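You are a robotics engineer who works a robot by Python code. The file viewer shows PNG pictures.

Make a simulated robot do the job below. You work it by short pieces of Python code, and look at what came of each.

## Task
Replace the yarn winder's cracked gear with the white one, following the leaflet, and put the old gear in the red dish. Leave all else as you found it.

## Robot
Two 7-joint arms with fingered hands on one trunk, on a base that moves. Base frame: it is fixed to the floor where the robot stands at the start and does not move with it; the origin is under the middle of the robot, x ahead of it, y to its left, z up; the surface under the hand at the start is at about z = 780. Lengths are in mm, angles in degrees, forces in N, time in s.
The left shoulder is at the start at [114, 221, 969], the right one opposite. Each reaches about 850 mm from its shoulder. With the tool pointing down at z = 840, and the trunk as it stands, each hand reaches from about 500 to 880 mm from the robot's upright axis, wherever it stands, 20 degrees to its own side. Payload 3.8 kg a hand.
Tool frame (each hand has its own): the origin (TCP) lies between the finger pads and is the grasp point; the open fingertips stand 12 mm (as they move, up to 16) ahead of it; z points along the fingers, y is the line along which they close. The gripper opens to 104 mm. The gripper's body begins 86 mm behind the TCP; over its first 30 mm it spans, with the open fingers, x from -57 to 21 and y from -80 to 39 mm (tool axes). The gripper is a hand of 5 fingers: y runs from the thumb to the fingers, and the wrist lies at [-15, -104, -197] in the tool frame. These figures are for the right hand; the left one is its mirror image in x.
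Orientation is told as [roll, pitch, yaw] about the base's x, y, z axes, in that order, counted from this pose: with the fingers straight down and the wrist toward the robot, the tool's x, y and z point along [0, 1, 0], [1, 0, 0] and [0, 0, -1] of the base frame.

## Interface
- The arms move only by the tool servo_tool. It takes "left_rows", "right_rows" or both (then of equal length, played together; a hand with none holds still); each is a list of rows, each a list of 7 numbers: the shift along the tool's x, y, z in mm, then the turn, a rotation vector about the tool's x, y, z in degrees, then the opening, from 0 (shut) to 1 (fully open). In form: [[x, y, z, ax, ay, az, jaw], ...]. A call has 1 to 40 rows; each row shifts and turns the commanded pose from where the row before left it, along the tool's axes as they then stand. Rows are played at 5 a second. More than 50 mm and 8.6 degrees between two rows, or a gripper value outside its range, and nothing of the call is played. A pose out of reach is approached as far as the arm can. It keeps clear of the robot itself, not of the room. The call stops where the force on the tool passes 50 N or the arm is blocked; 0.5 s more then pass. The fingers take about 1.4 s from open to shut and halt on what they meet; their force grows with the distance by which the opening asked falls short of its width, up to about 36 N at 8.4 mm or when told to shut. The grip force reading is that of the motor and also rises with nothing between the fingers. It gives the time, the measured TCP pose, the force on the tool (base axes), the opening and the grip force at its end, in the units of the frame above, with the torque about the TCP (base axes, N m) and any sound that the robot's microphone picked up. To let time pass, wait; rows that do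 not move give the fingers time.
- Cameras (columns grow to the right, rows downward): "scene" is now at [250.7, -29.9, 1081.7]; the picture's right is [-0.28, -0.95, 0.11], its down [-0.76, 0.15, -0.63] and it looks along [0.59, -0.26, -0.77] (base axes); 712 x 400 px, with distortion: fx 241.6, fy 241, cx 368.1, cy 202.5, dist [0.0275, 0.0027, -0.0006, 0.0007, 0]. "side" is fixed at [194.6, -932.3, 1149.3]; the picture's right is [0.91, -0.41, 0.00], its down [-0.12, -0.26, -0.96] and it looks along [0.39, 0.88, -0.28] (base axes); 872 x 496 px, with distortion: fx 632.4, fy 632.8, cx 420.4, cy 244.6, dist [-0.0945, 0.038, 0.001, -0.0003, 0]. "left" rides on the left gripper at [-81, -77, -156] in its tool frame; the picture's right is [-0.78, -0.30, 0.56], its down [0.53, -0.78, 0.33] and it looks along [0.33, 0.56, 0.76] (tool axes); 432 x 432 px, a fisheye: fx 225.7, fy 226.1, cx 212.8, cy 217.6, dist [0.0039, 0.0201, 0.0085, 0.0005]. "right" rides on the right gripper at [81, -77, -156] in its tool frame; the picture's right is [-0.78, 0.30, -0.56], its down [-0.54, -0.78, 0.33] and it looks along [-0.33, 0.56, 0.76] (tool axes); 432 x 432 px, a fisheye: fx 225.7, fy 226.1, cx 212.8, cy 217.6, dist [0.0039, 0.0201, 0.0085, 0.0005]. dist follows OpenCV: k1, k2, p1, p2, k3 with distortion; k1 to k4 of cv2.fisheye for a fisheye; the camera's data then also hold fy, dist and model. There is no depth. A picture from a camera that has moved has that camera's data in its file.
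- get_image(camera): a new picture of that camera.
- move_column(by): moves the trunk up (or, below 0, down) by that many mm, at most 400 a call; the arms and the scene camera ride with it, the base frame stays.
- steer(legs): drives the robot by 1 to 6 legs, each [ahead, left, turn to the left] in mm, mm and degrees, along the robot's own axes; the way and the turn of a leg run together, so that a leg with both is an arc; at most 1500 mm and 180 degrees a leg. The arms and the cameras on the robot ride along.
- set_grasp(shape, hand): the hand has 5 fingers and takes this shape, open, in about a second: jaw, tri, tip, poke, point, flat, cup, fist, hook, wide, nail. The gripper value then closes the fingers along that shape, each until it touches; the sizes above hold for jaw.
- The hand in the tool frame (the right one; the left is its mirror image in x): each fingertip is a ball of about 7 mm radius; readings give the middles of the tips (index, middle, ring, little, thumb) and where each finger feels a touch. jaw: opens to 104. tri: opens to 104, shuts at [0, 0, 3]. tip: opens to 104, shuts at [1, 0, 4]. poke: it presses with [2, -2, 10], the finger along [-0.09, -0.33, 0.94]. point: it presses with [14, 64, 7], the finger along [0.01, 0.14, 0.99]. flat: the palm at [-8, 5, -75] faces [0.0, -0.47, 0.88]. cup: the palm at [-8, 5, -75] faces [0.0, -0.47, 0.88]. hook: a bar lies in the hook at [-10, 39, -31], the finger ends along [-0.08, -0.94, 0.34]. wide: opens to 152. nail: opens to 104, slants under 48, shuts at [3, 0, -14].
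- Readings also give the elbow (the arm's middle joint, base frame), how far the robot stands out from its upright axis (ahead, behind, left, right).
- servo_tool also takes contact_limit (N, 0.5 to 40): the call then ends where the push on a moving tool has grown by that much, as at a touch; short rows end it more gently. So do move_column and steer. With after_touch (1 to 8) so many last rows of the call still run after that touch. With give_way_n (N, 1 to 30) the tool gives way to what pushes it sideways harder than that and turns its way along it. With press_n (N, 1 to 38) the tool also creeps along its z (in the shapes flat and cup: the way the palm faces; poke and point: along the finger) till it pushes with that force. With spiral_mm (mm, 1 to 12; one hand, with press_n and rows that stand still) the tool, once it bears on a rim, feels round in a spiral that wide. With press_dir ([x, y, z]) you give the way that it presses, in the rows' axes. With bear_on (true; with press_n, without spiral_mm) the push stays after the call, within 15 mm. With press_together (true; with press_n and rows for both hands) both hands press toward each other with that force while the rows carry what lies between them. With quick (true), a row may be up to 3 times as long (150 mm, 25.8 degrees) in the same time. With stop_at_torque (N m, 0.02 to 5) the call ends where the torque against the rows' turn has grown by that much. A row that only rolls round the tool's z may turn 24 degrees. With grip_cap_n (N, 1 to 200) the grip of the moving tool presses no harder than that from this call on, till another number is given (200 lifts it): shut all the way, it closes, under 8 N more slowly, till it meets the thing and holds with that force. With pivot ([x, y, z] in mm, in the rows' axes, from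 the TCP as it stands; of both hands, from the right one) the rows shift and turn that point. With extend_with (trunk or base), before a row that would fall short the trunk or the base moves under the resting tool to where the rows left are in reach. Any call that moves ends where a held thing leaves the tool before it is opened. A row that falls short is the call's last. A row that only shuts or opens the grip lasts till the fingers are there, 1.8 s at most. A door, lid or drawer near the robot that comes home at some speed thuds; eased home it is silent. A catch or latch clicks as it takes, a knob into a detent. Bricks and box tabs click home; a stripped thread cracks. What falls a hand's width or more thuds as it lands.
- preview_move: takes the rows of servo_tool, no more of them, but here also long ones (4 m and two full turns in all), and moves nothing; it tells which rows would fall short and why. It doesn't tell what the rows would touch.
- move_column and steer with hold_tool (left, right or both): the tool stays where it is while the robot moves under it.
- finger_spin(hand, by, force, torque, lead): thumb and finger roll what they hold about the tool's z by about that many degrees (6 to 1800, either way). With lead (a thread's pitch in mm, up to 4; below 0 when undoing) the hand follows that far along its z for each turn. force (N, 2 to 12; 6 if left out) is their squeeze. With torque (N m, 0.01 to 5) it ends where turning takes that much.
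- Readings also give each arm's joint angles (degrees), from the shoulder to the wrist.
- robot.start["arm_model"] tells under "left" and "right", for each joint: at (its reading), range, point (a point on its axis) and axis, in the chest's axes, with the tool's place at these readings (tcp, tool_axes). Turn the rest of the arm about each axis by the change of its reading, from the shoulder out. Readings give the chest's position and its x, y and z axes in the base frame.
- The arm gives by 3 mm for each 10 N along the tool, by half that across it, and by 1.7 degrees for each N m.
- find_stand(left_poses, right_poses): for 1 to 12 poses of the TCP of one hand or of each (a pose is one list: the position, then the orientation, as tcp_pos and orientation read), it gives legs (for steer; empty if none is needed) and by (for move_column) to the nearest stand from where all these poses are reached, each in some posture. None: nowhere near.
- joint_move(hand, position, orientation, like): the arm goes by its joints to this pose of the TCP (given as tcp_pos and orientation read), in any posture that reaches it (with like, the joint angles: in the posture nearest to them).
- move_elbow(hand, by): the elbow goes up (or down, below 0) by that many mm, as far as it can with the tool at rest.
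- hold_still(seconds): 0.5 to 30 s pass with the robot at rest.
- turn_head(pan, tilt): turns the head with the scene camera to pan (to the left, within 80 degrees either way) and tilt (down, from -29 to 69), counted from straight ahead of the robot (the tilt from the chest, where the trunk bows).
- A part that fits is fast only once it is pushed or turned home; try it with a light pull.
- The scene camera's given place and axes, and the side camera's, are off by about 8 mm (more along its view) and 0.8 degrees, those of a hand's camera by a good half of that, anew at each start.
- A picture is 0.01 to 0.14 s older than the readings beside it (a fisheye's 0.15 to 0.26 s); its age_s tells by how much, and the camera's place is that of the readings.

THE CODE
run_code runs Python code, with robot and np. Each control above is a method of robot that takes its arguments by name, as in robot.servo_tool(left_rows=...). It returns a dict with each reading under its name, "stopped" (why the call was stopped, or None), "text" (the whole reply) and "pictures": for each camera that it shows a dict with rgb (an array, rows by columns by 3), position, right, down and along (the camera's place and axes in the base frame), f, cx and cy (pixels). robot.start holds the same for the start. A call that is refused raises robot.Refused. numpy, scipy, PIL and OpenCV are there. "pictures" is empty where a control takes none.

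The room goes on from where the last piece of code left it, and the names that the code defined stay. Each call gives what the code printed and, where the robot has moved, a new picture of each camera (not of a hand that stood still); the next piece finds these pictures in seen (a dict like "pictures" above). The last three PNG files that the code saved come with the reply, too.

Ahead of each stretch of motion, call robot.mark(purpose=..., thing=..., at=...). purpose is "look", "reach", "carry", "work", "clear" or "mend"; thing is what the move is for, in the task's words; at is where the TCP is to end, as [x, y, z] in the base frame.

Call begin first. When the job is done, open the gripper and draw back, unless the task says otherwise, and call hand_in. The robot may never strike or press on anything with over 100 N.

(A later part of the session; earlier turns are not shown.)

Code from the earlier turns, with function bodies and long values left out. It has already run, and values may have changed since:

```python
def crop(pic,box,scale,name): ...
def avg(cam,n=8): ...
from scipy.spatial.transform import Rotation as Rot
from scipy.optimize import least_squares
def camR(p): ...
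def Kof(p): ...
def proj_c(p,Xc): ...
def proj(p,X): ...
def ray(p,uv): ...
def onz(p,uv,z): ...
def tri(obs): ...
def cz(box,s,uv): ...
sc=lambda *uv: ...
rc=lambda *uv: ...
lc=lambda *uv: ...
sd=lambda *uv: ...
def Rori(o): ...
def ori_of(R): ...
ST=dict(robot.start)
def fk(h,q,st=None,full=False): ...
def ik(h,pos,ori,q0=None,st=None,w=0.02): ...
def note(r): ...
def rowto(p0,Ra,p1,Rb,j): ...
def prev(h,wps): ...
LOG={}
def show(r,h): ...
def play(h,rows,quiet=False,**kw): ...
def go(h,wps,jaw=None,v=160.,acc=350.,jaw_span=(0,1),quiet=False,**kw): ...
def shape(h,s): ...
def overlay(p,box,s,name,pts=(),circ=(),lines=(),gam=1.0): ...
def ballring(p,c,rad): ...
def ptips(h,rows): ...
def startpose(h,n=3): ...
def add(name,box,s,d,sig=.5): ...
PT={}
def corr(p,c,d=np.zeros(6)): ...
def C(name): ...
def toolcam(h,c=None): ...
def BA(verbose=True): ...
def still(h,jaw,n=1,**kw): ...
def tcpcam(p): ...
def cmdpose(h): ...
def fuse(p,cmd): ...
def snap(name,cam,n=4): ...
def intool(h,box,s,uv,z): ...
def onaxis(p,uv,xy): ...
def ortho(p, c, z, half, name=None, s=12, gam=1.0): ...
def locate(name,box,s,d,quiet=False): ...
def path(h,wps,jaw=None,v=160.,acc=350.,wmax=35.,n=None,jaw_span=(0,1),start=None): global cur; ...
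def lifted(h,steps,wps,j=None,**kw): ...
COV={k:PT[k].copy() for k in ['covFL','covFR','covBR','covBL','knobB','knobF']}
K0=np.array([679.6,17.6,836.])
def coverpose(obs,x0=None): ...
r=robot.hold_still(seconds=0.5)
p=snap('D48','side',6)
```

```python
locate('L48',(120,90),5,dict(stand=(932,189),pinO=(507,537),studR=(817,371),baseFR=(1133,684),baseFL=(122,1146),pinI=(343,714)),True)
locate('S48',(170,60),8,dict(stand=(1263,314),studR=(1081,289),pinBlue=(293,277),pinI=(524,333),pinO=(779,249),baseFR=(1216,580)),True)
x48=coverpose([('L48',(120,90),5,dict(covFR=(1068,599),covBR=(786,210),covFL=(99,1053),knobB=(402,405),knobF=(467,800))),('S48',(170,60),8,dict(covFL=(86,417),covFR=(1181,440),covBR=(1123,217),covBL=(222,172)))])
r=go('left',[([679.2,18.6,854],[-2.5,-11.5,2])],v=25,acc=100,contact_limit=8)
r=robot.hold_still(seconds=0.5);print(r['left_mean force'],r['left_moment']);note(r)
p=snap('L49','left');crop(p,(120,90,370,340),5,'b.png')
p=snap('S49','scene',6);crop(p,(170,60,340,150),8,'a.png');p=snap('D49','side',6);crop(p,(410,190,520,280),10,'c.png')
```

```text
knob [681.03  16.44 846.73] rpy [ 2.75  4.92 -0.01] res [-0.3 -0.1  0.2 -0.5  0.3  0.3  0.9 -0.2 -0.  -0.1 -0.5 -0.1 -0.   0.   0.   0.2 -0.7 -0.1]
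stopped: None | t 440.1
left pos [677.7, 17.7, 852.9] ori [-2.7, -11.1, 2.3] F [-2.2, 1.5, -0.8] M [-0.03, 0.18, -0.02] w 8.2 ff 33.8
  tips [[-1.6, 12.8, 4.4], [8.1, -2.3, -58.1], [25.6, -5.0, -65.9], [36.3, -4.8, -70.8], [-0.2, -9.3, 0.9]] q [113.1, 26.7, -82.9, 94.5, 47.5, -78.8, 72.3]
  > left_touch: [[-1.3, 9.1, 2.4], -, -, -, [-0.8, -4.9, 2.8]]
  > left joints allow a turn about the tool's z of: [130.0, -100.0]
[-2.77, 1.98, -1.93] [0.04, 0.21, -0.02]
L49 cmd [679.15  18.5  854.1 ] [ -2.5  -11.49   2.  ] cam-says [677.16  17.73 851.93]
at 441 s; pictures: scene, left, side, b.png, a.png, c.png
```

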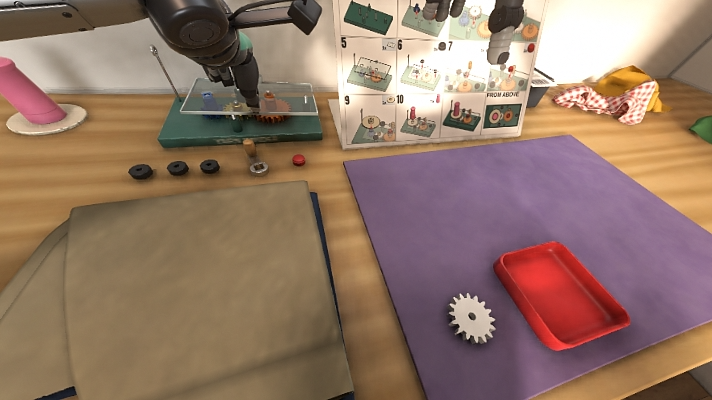

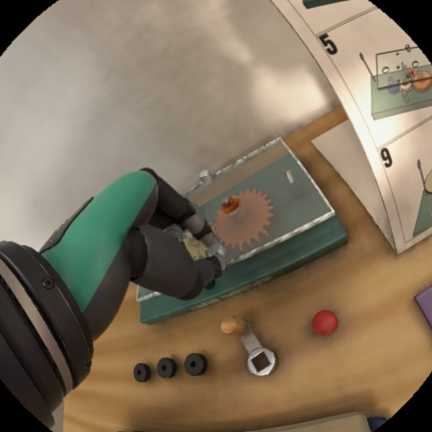

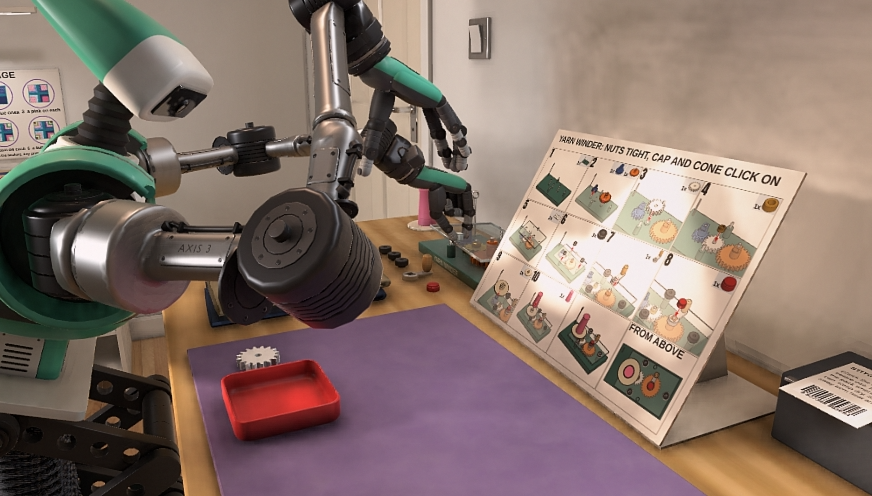

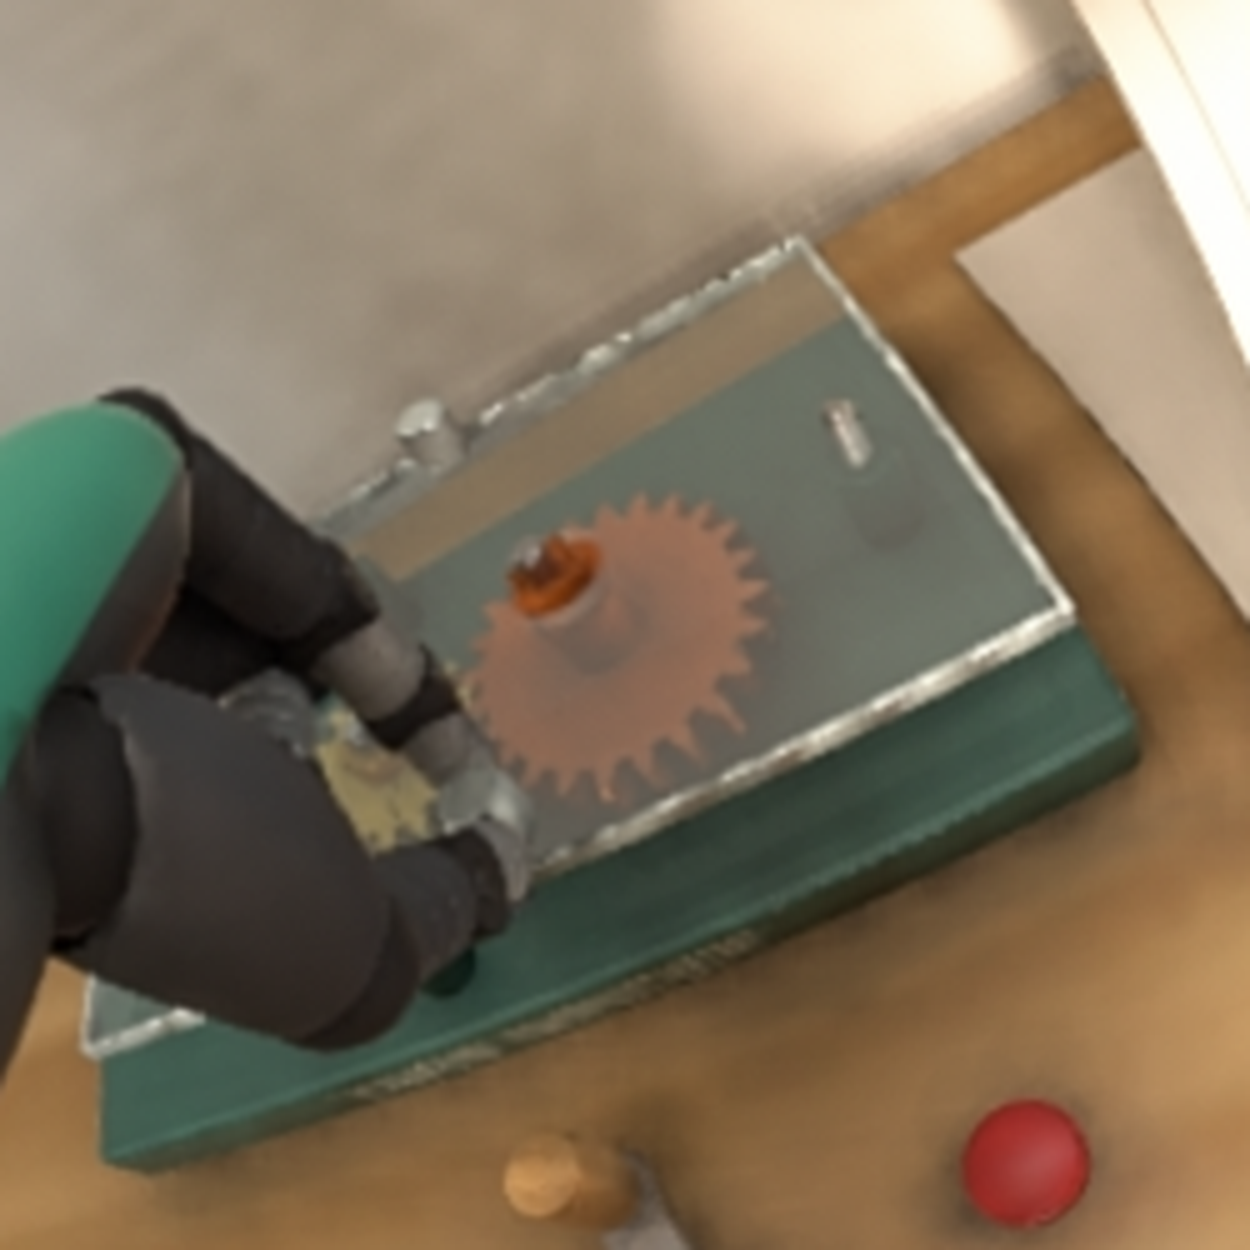

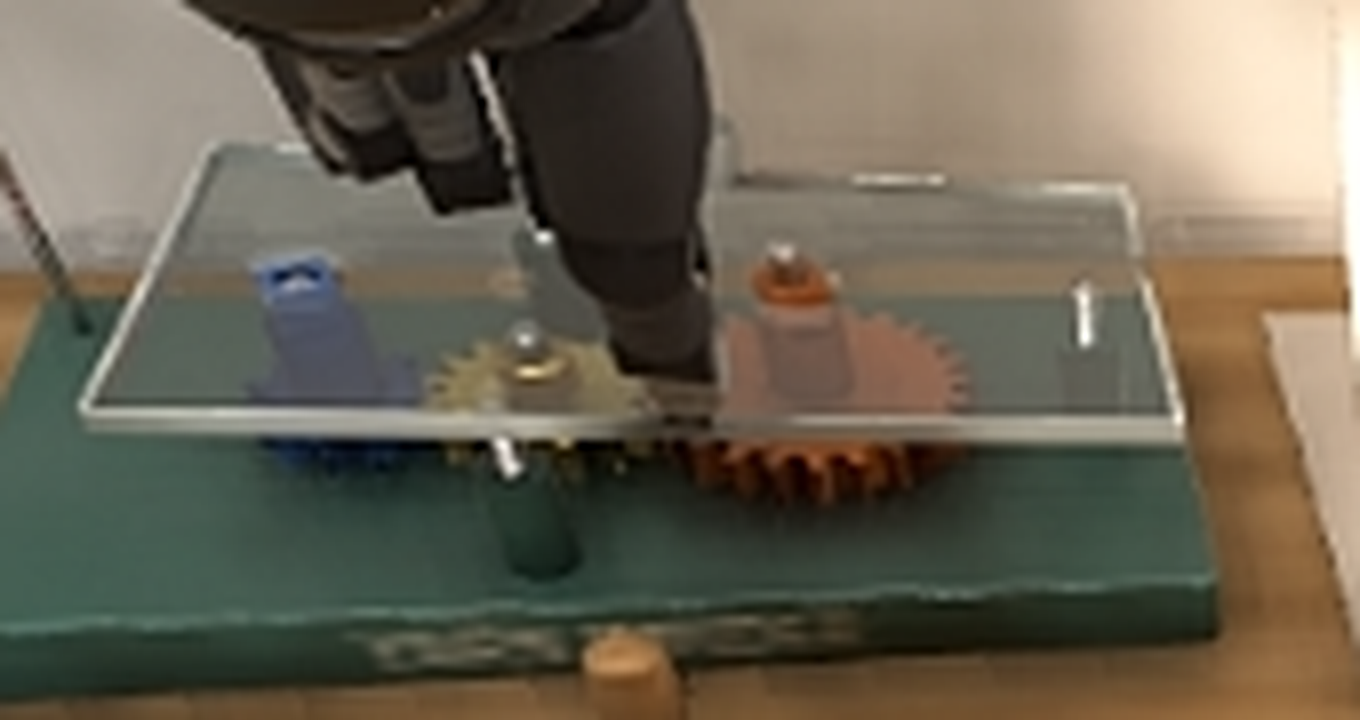

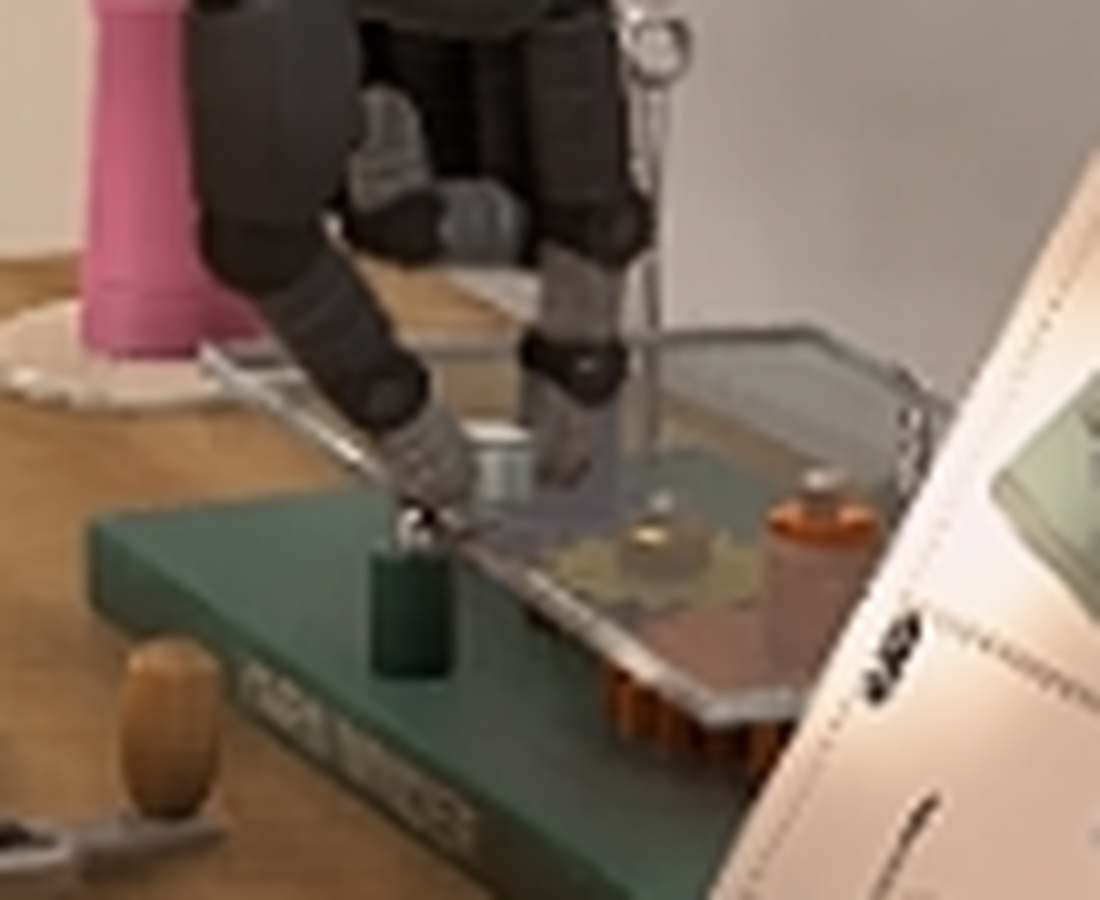

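```python
locate('L49',(120,90),5,dict(stand=(954,256),pinO=(524,556),studR=(838,406),baseFR=(1134,723),baseFL=(106,1159)),True)
locate('S49',(170,60),8,dict(stand=(1263,314),studR=(1081,289),pinBlue=(293,277),pinI=(524,333),pinO=(779,249),baseFR=(1216,580)),True)
x49=coverpose([('L49',(120,90),5,dict(covFR=(1070,607),covBR=(797,240),covFL=(87,1047),knobB=(421,418),knobF=(469,797))),('S49',(170,60),8,dict(covFL=(82,407),covFR=(1180,424),covBR=(1126,188),covBL=(214,150)))])
r=go('left',[([678,19.4,856],[-3,-12,2]),([677.8,19.5,866],[-3,-12.5,2]),([677.8,19.5,882],[-3,-12.5,2])],v=24,acc=100,contact_limit=6)
r=robot.hold_still(seconds=0.5);print(r['left_mean force'],r['left_moment']);note(r)
p=snap('L50','left');crop(p,(120,90,370,340),5,'b.png')
p=snap('S50','scene',6);crop(p,(160,50,340,150),8,'a.png');p=snap('D50','side',6);crop(p,(410,180,520,280),10,'c.png')
```

```text
knob [681.27  16.23 849.44] rpy [ 2.08  3.32 -0.14] res [-0.4  0.   0.8 -0.4  0.2  0.5  0.1  0.  -0.2 -0.5 -0.2  0.2  0.2  0.1 -0.3  0.3 -0.4 -0.3]
stopped: None | t 442.7
left pos [678.1, 20.7, 880.3] ori [-3.2, -12.5, 2.2] F [-0.9, 0.7, -0.7] M [-0.03, 0.06, 0.01] w 8.5 ff 33.9
  tips [[-0.8, 11.6, 3.3], [8.1, -2.3, -58.1], [25.6, -5.0, -65.9], [36.3, -4.8, -70.8], [-8.6, -5.4, -0.4]] q [114.7, 27.4, -80.8, 95.2, 48.4, -79.9, 71.2]
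  > left_touch: [[-2.3, 10.0, 2.8], -, -, -, [-9.0, -2.1, 1.6]]
  > left joints allow a turn about the tool's z of: [130.0, -100.0]
[-0.32, 0.36, -1.32] [-0.09, 0.08, 0.0]
L50 cmd [677.8  19.5 881.9] [ -3.   -12.49   2.02] cam-says [677.92  21.31 880.83]
at 443 s; pictures: scene, left, side, b.png, a.png, c.png
```

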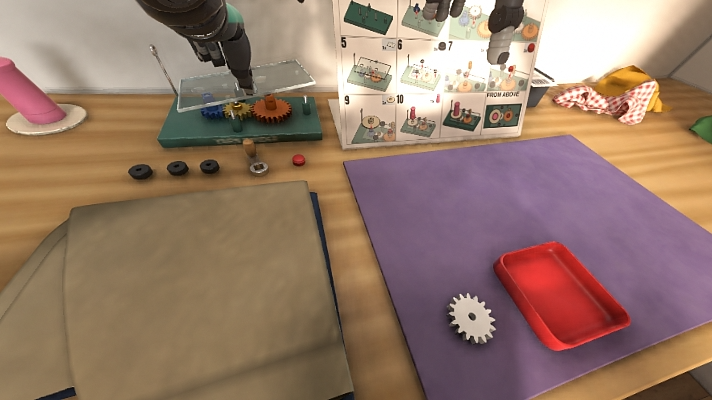

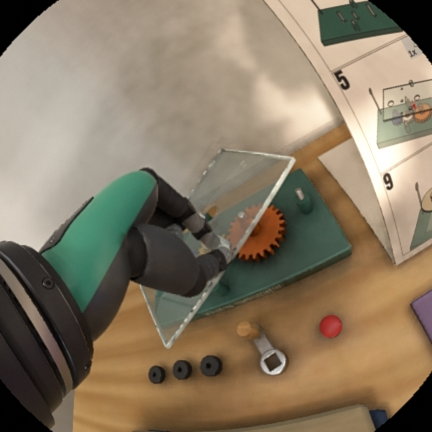

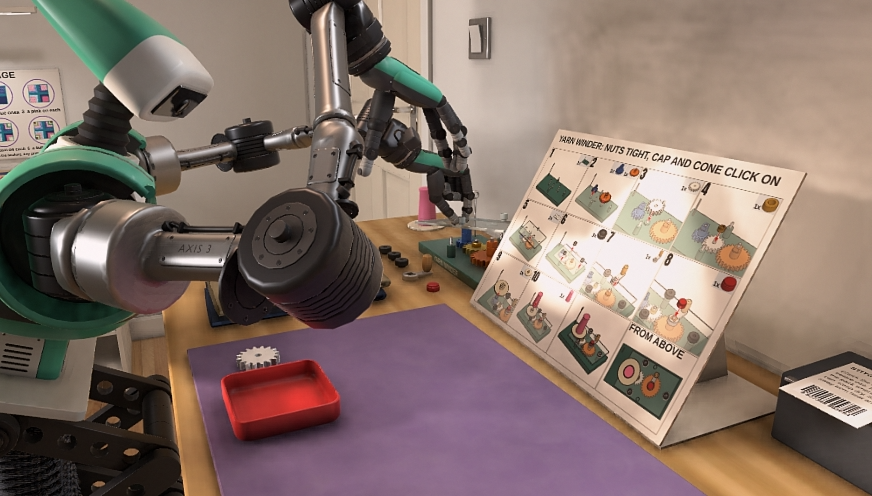

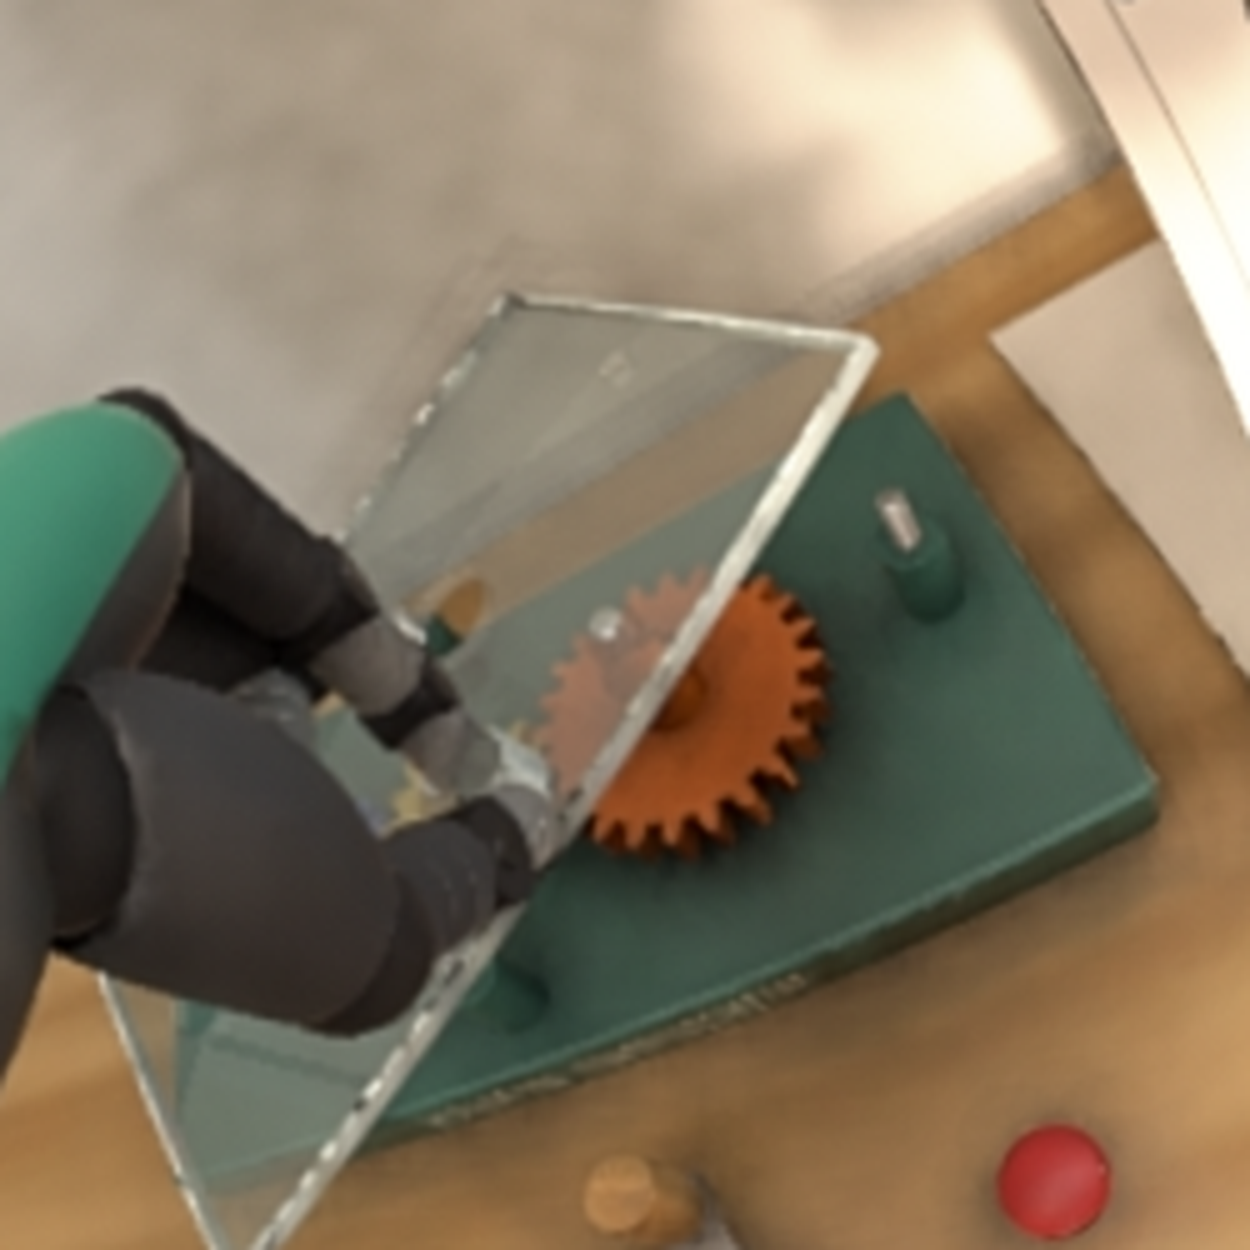

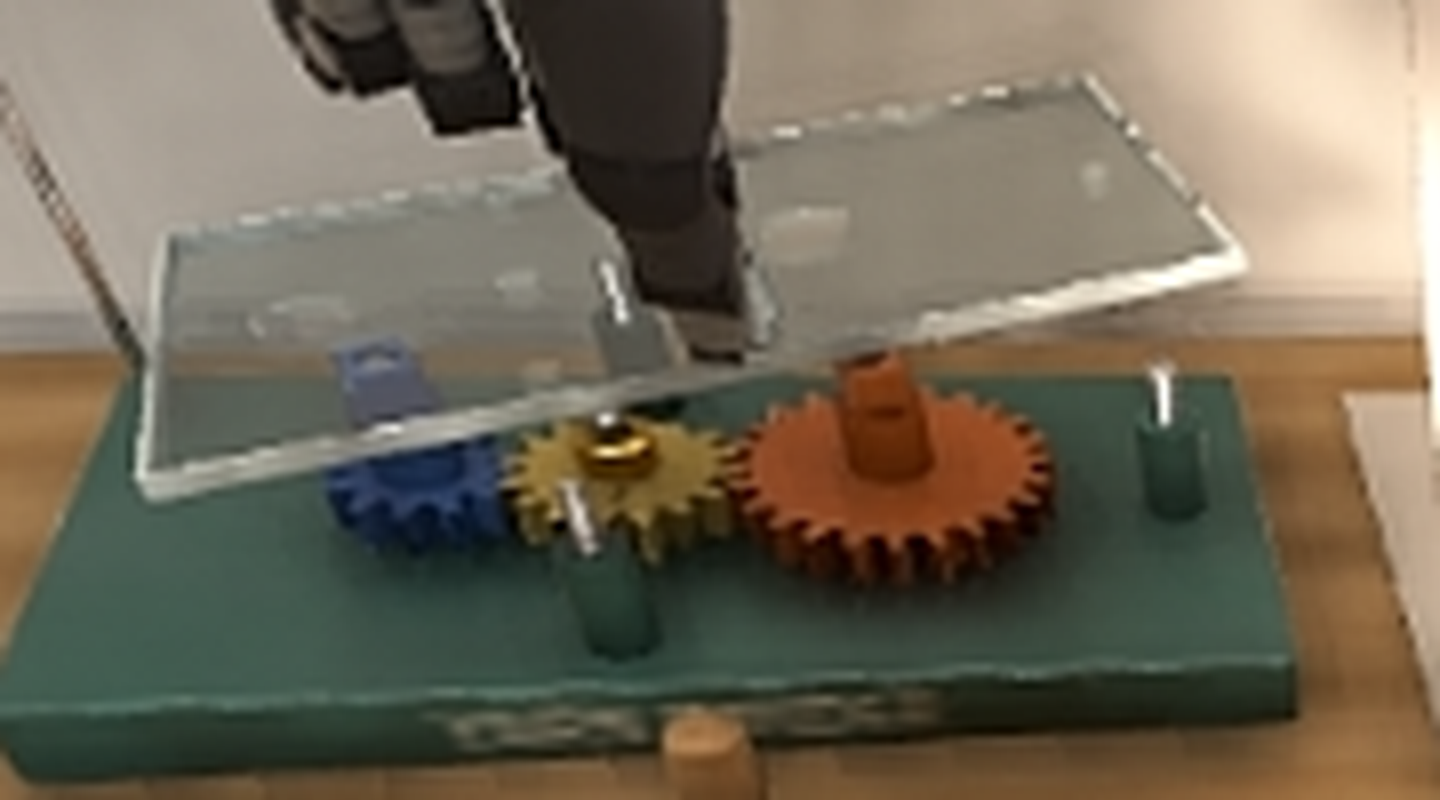

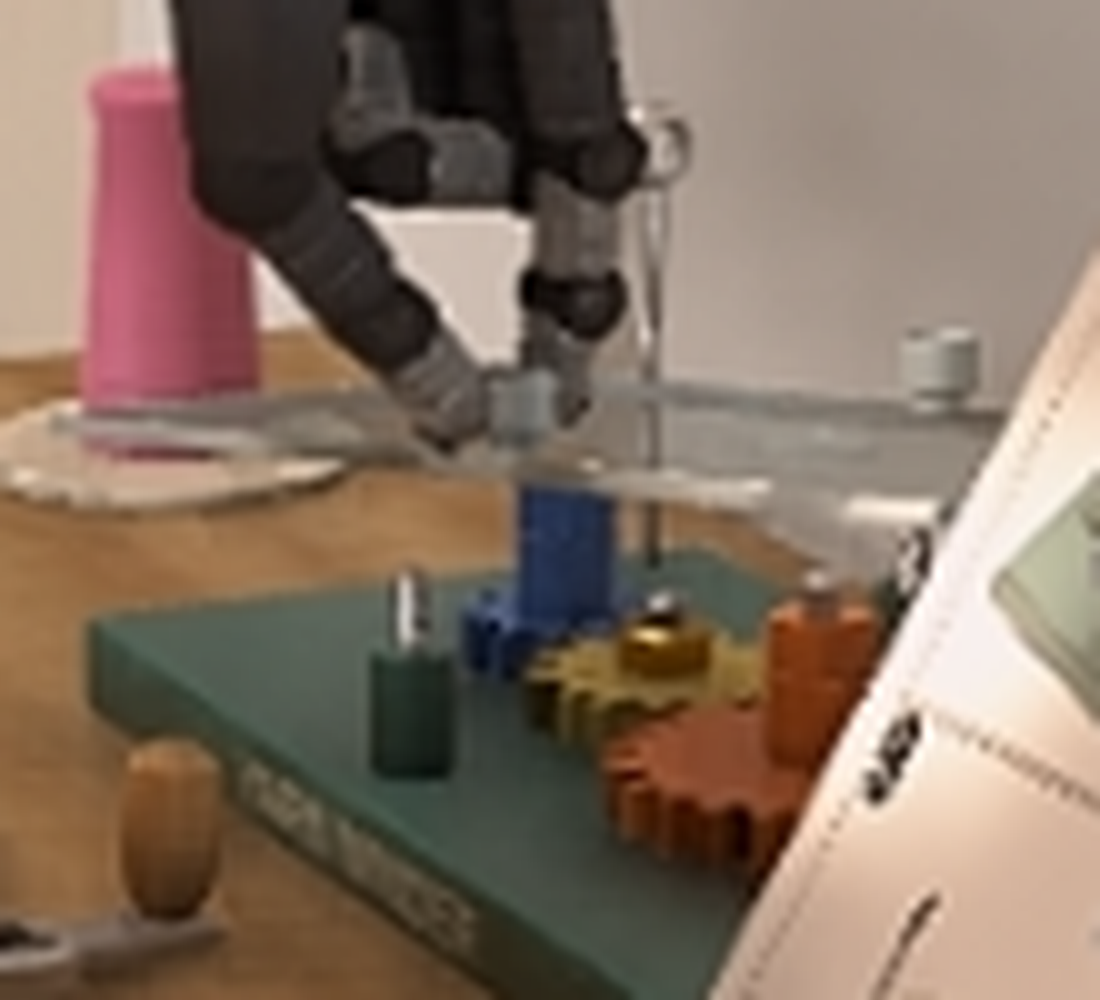

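```python
locate('L50',(120,90),5,dict(stand=(990,335),studR=(890,497),baseFR=(1156,779)),True)
locate('S50',(160,50),8,dict(stand=(1343,394),studR=(1161,369),pinBlue=(373,357),baseFR=(1296,660),studF=(572,485)),True)
LOG['D50']['st']=dict(ST)
x50=coverpose([('L50',(120,90),5,dict(covFR=(866,342),covBR=(509,298))),('L50',(0,0),1,dict(covFL=(166,345))),('S50',(160,50),8,dict(covFL=(143,477),covFR=(1241,248),covBR=(1083,78),covBL=(166,236))),('D50',(410,180),10,dict(knobB=(940,335)))],x0=np.array([0,0,40,-10,3,25.]))
Rc=Rot.from_euler('xyz',x50[3:],degrees=True).as_matrix()
for k in COV: print(k,K0+x50[:3]+Rc@(COV[k]-K0))
print('cloth corner',tri([(C('L43'),(240,358)),(C('S50'),(70.5,209))]))
print('nuts',[onz(C('L43'),cz((170,140),7,uv),793.5) for uv in [(292,785),(515,470),(736,187)]])
```

```text
knob [685.19  14.03 881.21] rpy [-6.93  8.8  24.04] res [  8.8   1.3  13.2  -6.   -7.1 -10.4   6.3   7.1  -3.6  -7.8 -15.7  -2.4 -13.7  10.8  -2.6  -0.3]
covFL [633.35 109.38 859.82]
covFR [716.15 -82.97 886.1 ]
covBR [836.81 -33.84 866.36]
covBL [752.86 158.61 840.05]
knobB [790.41  57.62 869.47]
knobF [685.65  14.94 886.51]
cloth corner (array([526.96, 227.09, 806.04]), [0.9, 0.9])
nuts [array([607.14, 189.07, 793.5 ]), array([607.88, 143.02, 793.5 ]), array([605.42,  99.57, 793.5 ])]
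at 443 s; pictures: none, as the robot has not moved
```

```python
xa=coverpose([('S50',(160,50),8,dict(covFL=(143,477),covFR=(1241,248),covBR=(1083,78),covBL=(166,236)))],x0=x50)
xb=coverpose([('L50',(120,90),5,dict(covFR=(866,342),covBR=(509,298),knobF=(478,765))),('L50',(0,0),1,dict(covFL=(166,345)))],x0=x50)
def covlines(x):
    R=Rot.from_euler('xyz',x[3:],degrees=True).as_matrix();c=[K0+x[:3]+R@(COV[k]-K0) for k in ['covFL','covFR','covBR','covBL','knobF','knobB']]
    return [(c[i],c[(i+1)%4]) for i in range(4)],c[4:]
for n,c in [('L51','left'),('S51','scene'),('D51','side')]: snap(n,c)
print([float(np.abs(LOG[a]['rgb'].astype(float)-LOG[b]['rgb']).mean()) for a,b in [('L50','L51'),('S50','S51'),('D50','D51')]])
L,Pp=covlines(xb)
overlay(C('L51'),(100,120,340,370),5,'a.png',lines=L,pts=Pp)
overlay(C('S51'),(160,50,340,150),8,'b.png',lines=L,pts=Pp)
overlay(C('D51'),(400,180,530,280),10,'c.png',lines=L,pts=Pp)
```

```text
knob [685.15  16.21 878.93] rpy [-6.53  6.48 11.03] res [ 0.1 -0.2 -0.2  0.2  0.3 -0.2 -0.2  0.3]
knob [684.31  14.51 878.83] rpy [-6.9   7.07 31.18] res [-0.1  0.   0.  -0.   0.  -0.  -0.   0. ]
L51 cmd [677.8  19.5 881.9] [ -3.   -12.49   2.02] cam-says [677.92  21.31 880.83]
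[7.9332400977366255, 0.38726825842696627, 0.38946665063628294]
at 443 s; pictures: scene, side, a.png, b.png, c.png
```

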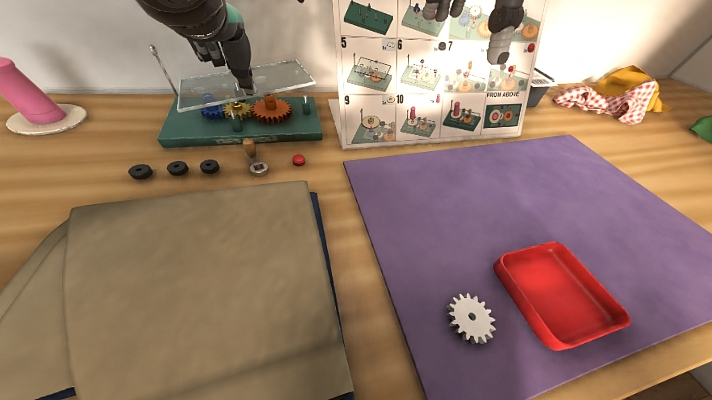

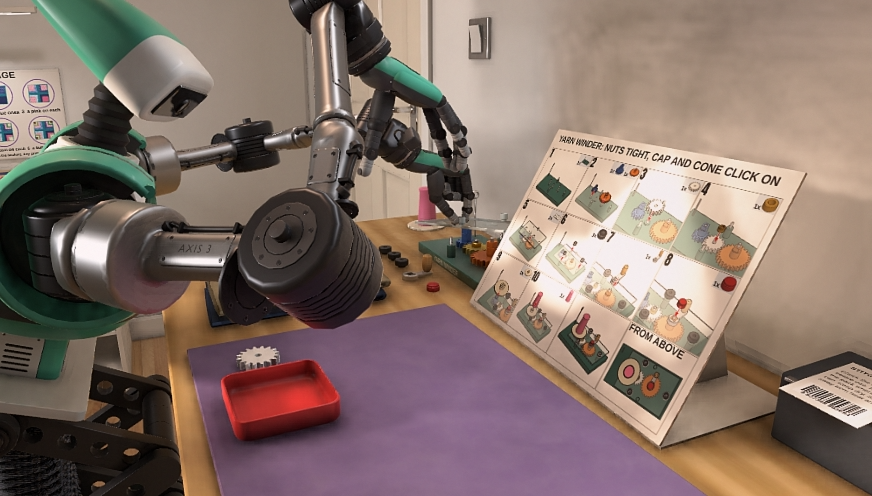

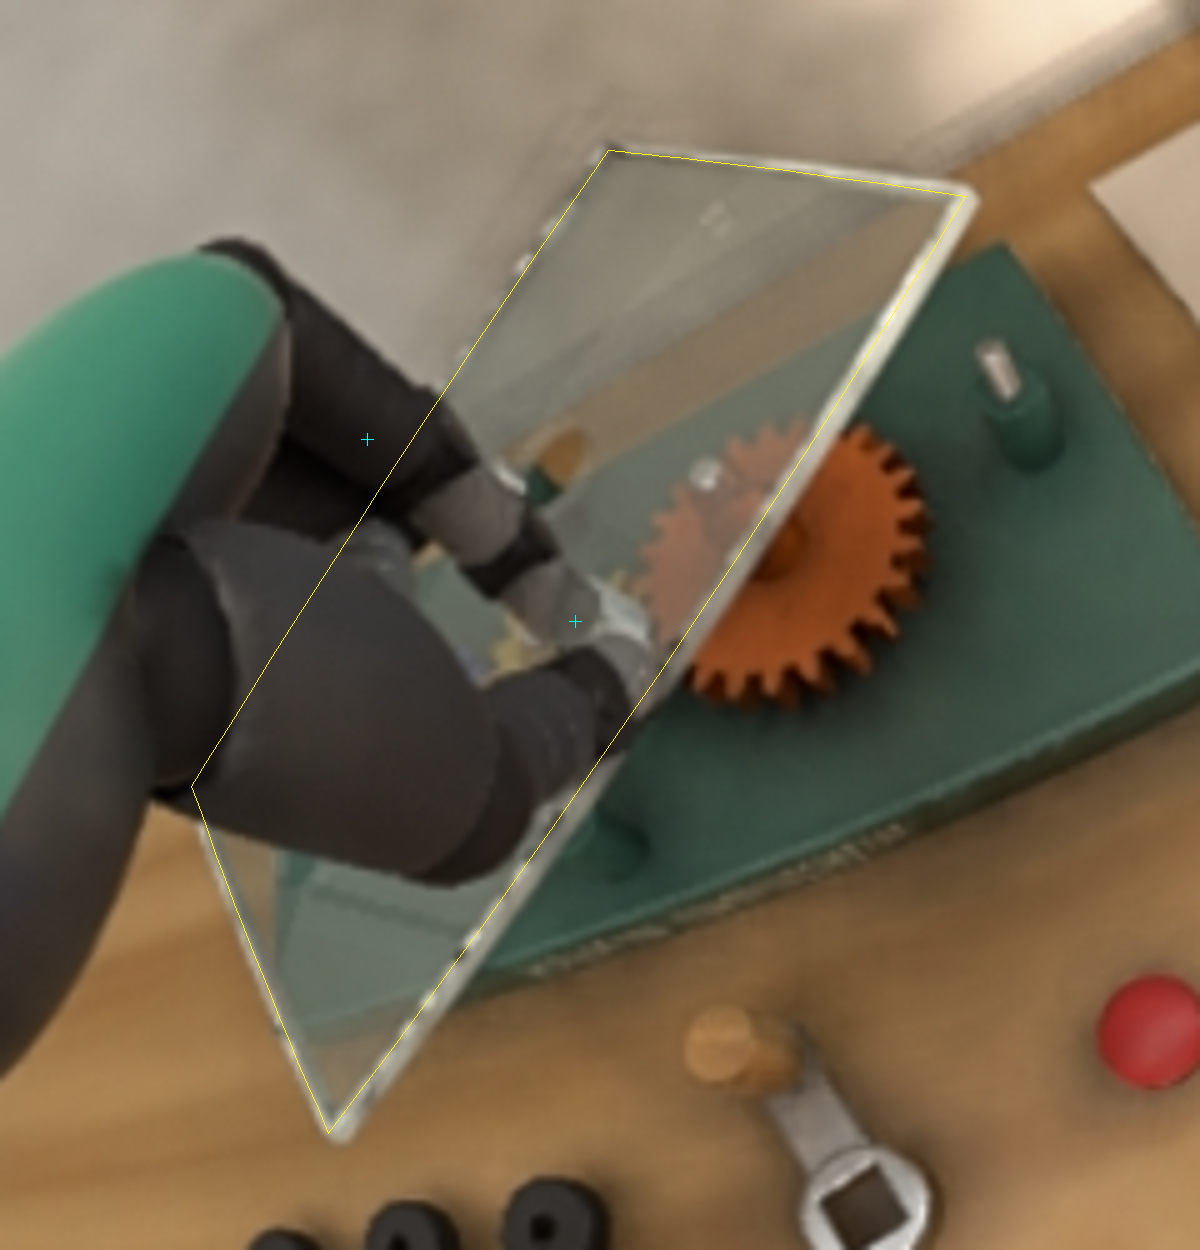

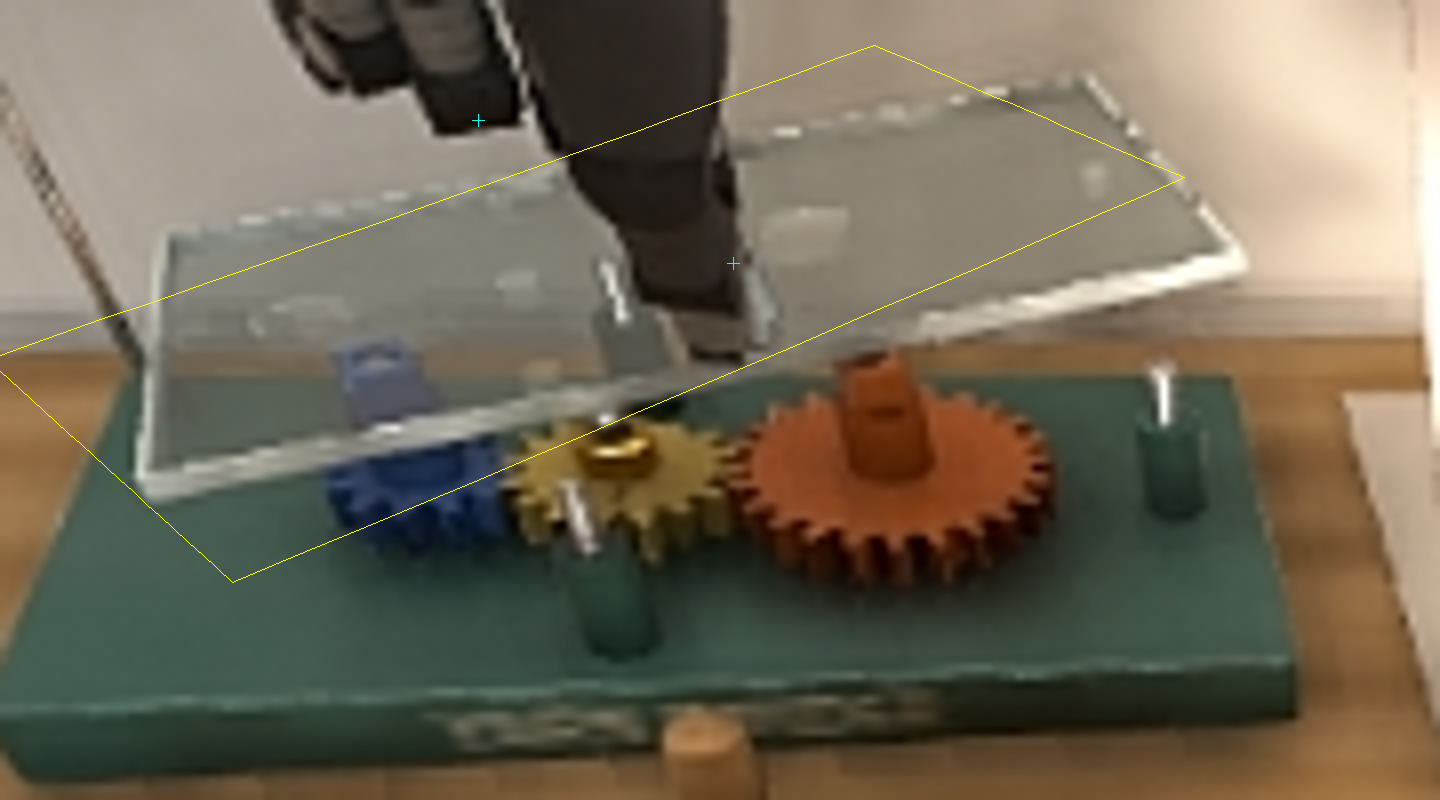

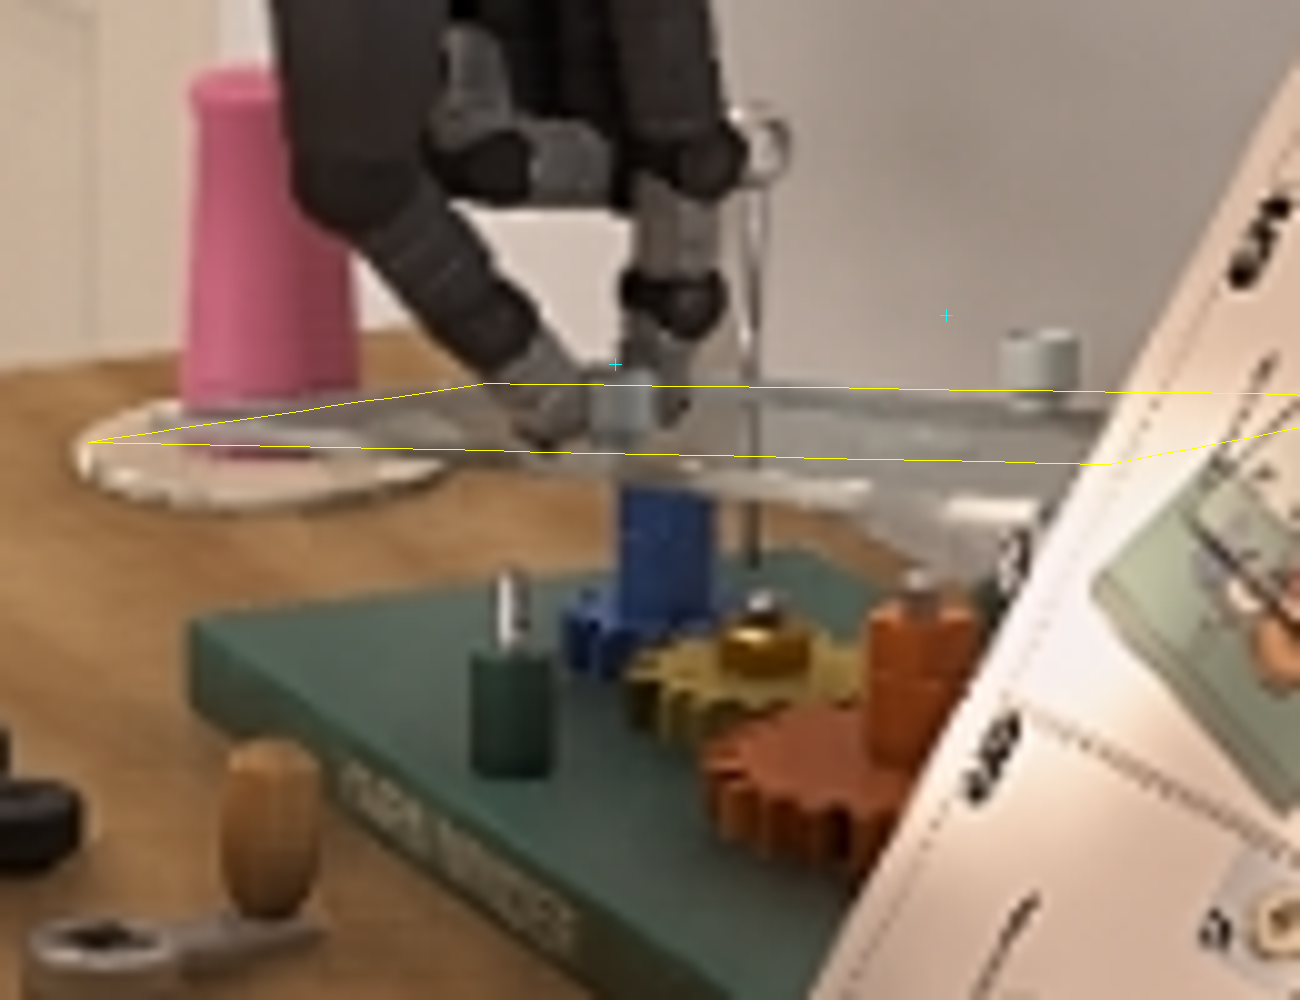

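```python
r=play('left',[[0,0,0,0,0,0,0.0]]*8,grip_cap_n=22)
p=snap('L52','left');crop(p,(100,100,380,380),4.5,'a.png')
p=snap('S52','scene',4);crop(p,(160,50,340,150),8,'b.png');p=snap('D52','side',4);crop(p,(400,180,530,280),9,'c.png')
```

```text
stopped: stopped in row 1 (left hand): the held thing left the tool; the commanded pose is now the measured one | t 443.9
left pos [678.0, 20.7, 880.8] ori [-3.2, -12.6, 2.2] F [-0.1, 0.1, -0.6] M [0.04, 0.01, 0.0] w 0.0 ff 0.1
  tips [[-4.3, -9.7, -1.1], [8.0, -4.8, -46.7], [25.4, -8.6, -57.1], [36.9, -7.7, -62.4], [5.4, 3.0, -1.2]] q [114.7, 27.4, -80.8, 95.2, 48.3, -80.0, 71.2]
  > left_mean force: [0.84, -0.64, -0.46]
  > right_mean force: [-0.55, 0.65, 0.31]
  > left joints allow a turn about the tool's z of: [130.0, -100.0]
  > stopped in row 1 (left hand): the held thing left the tool; the commanded pose is now the measured one
L52 cmd [677.4   20.35 882.2 ] [ -3.21 -12.55   2.16] cam-says [677.78  20.3  881.7 ]
at 444 s; pictures: scene, left, side, a.png, b.png, c.png
```

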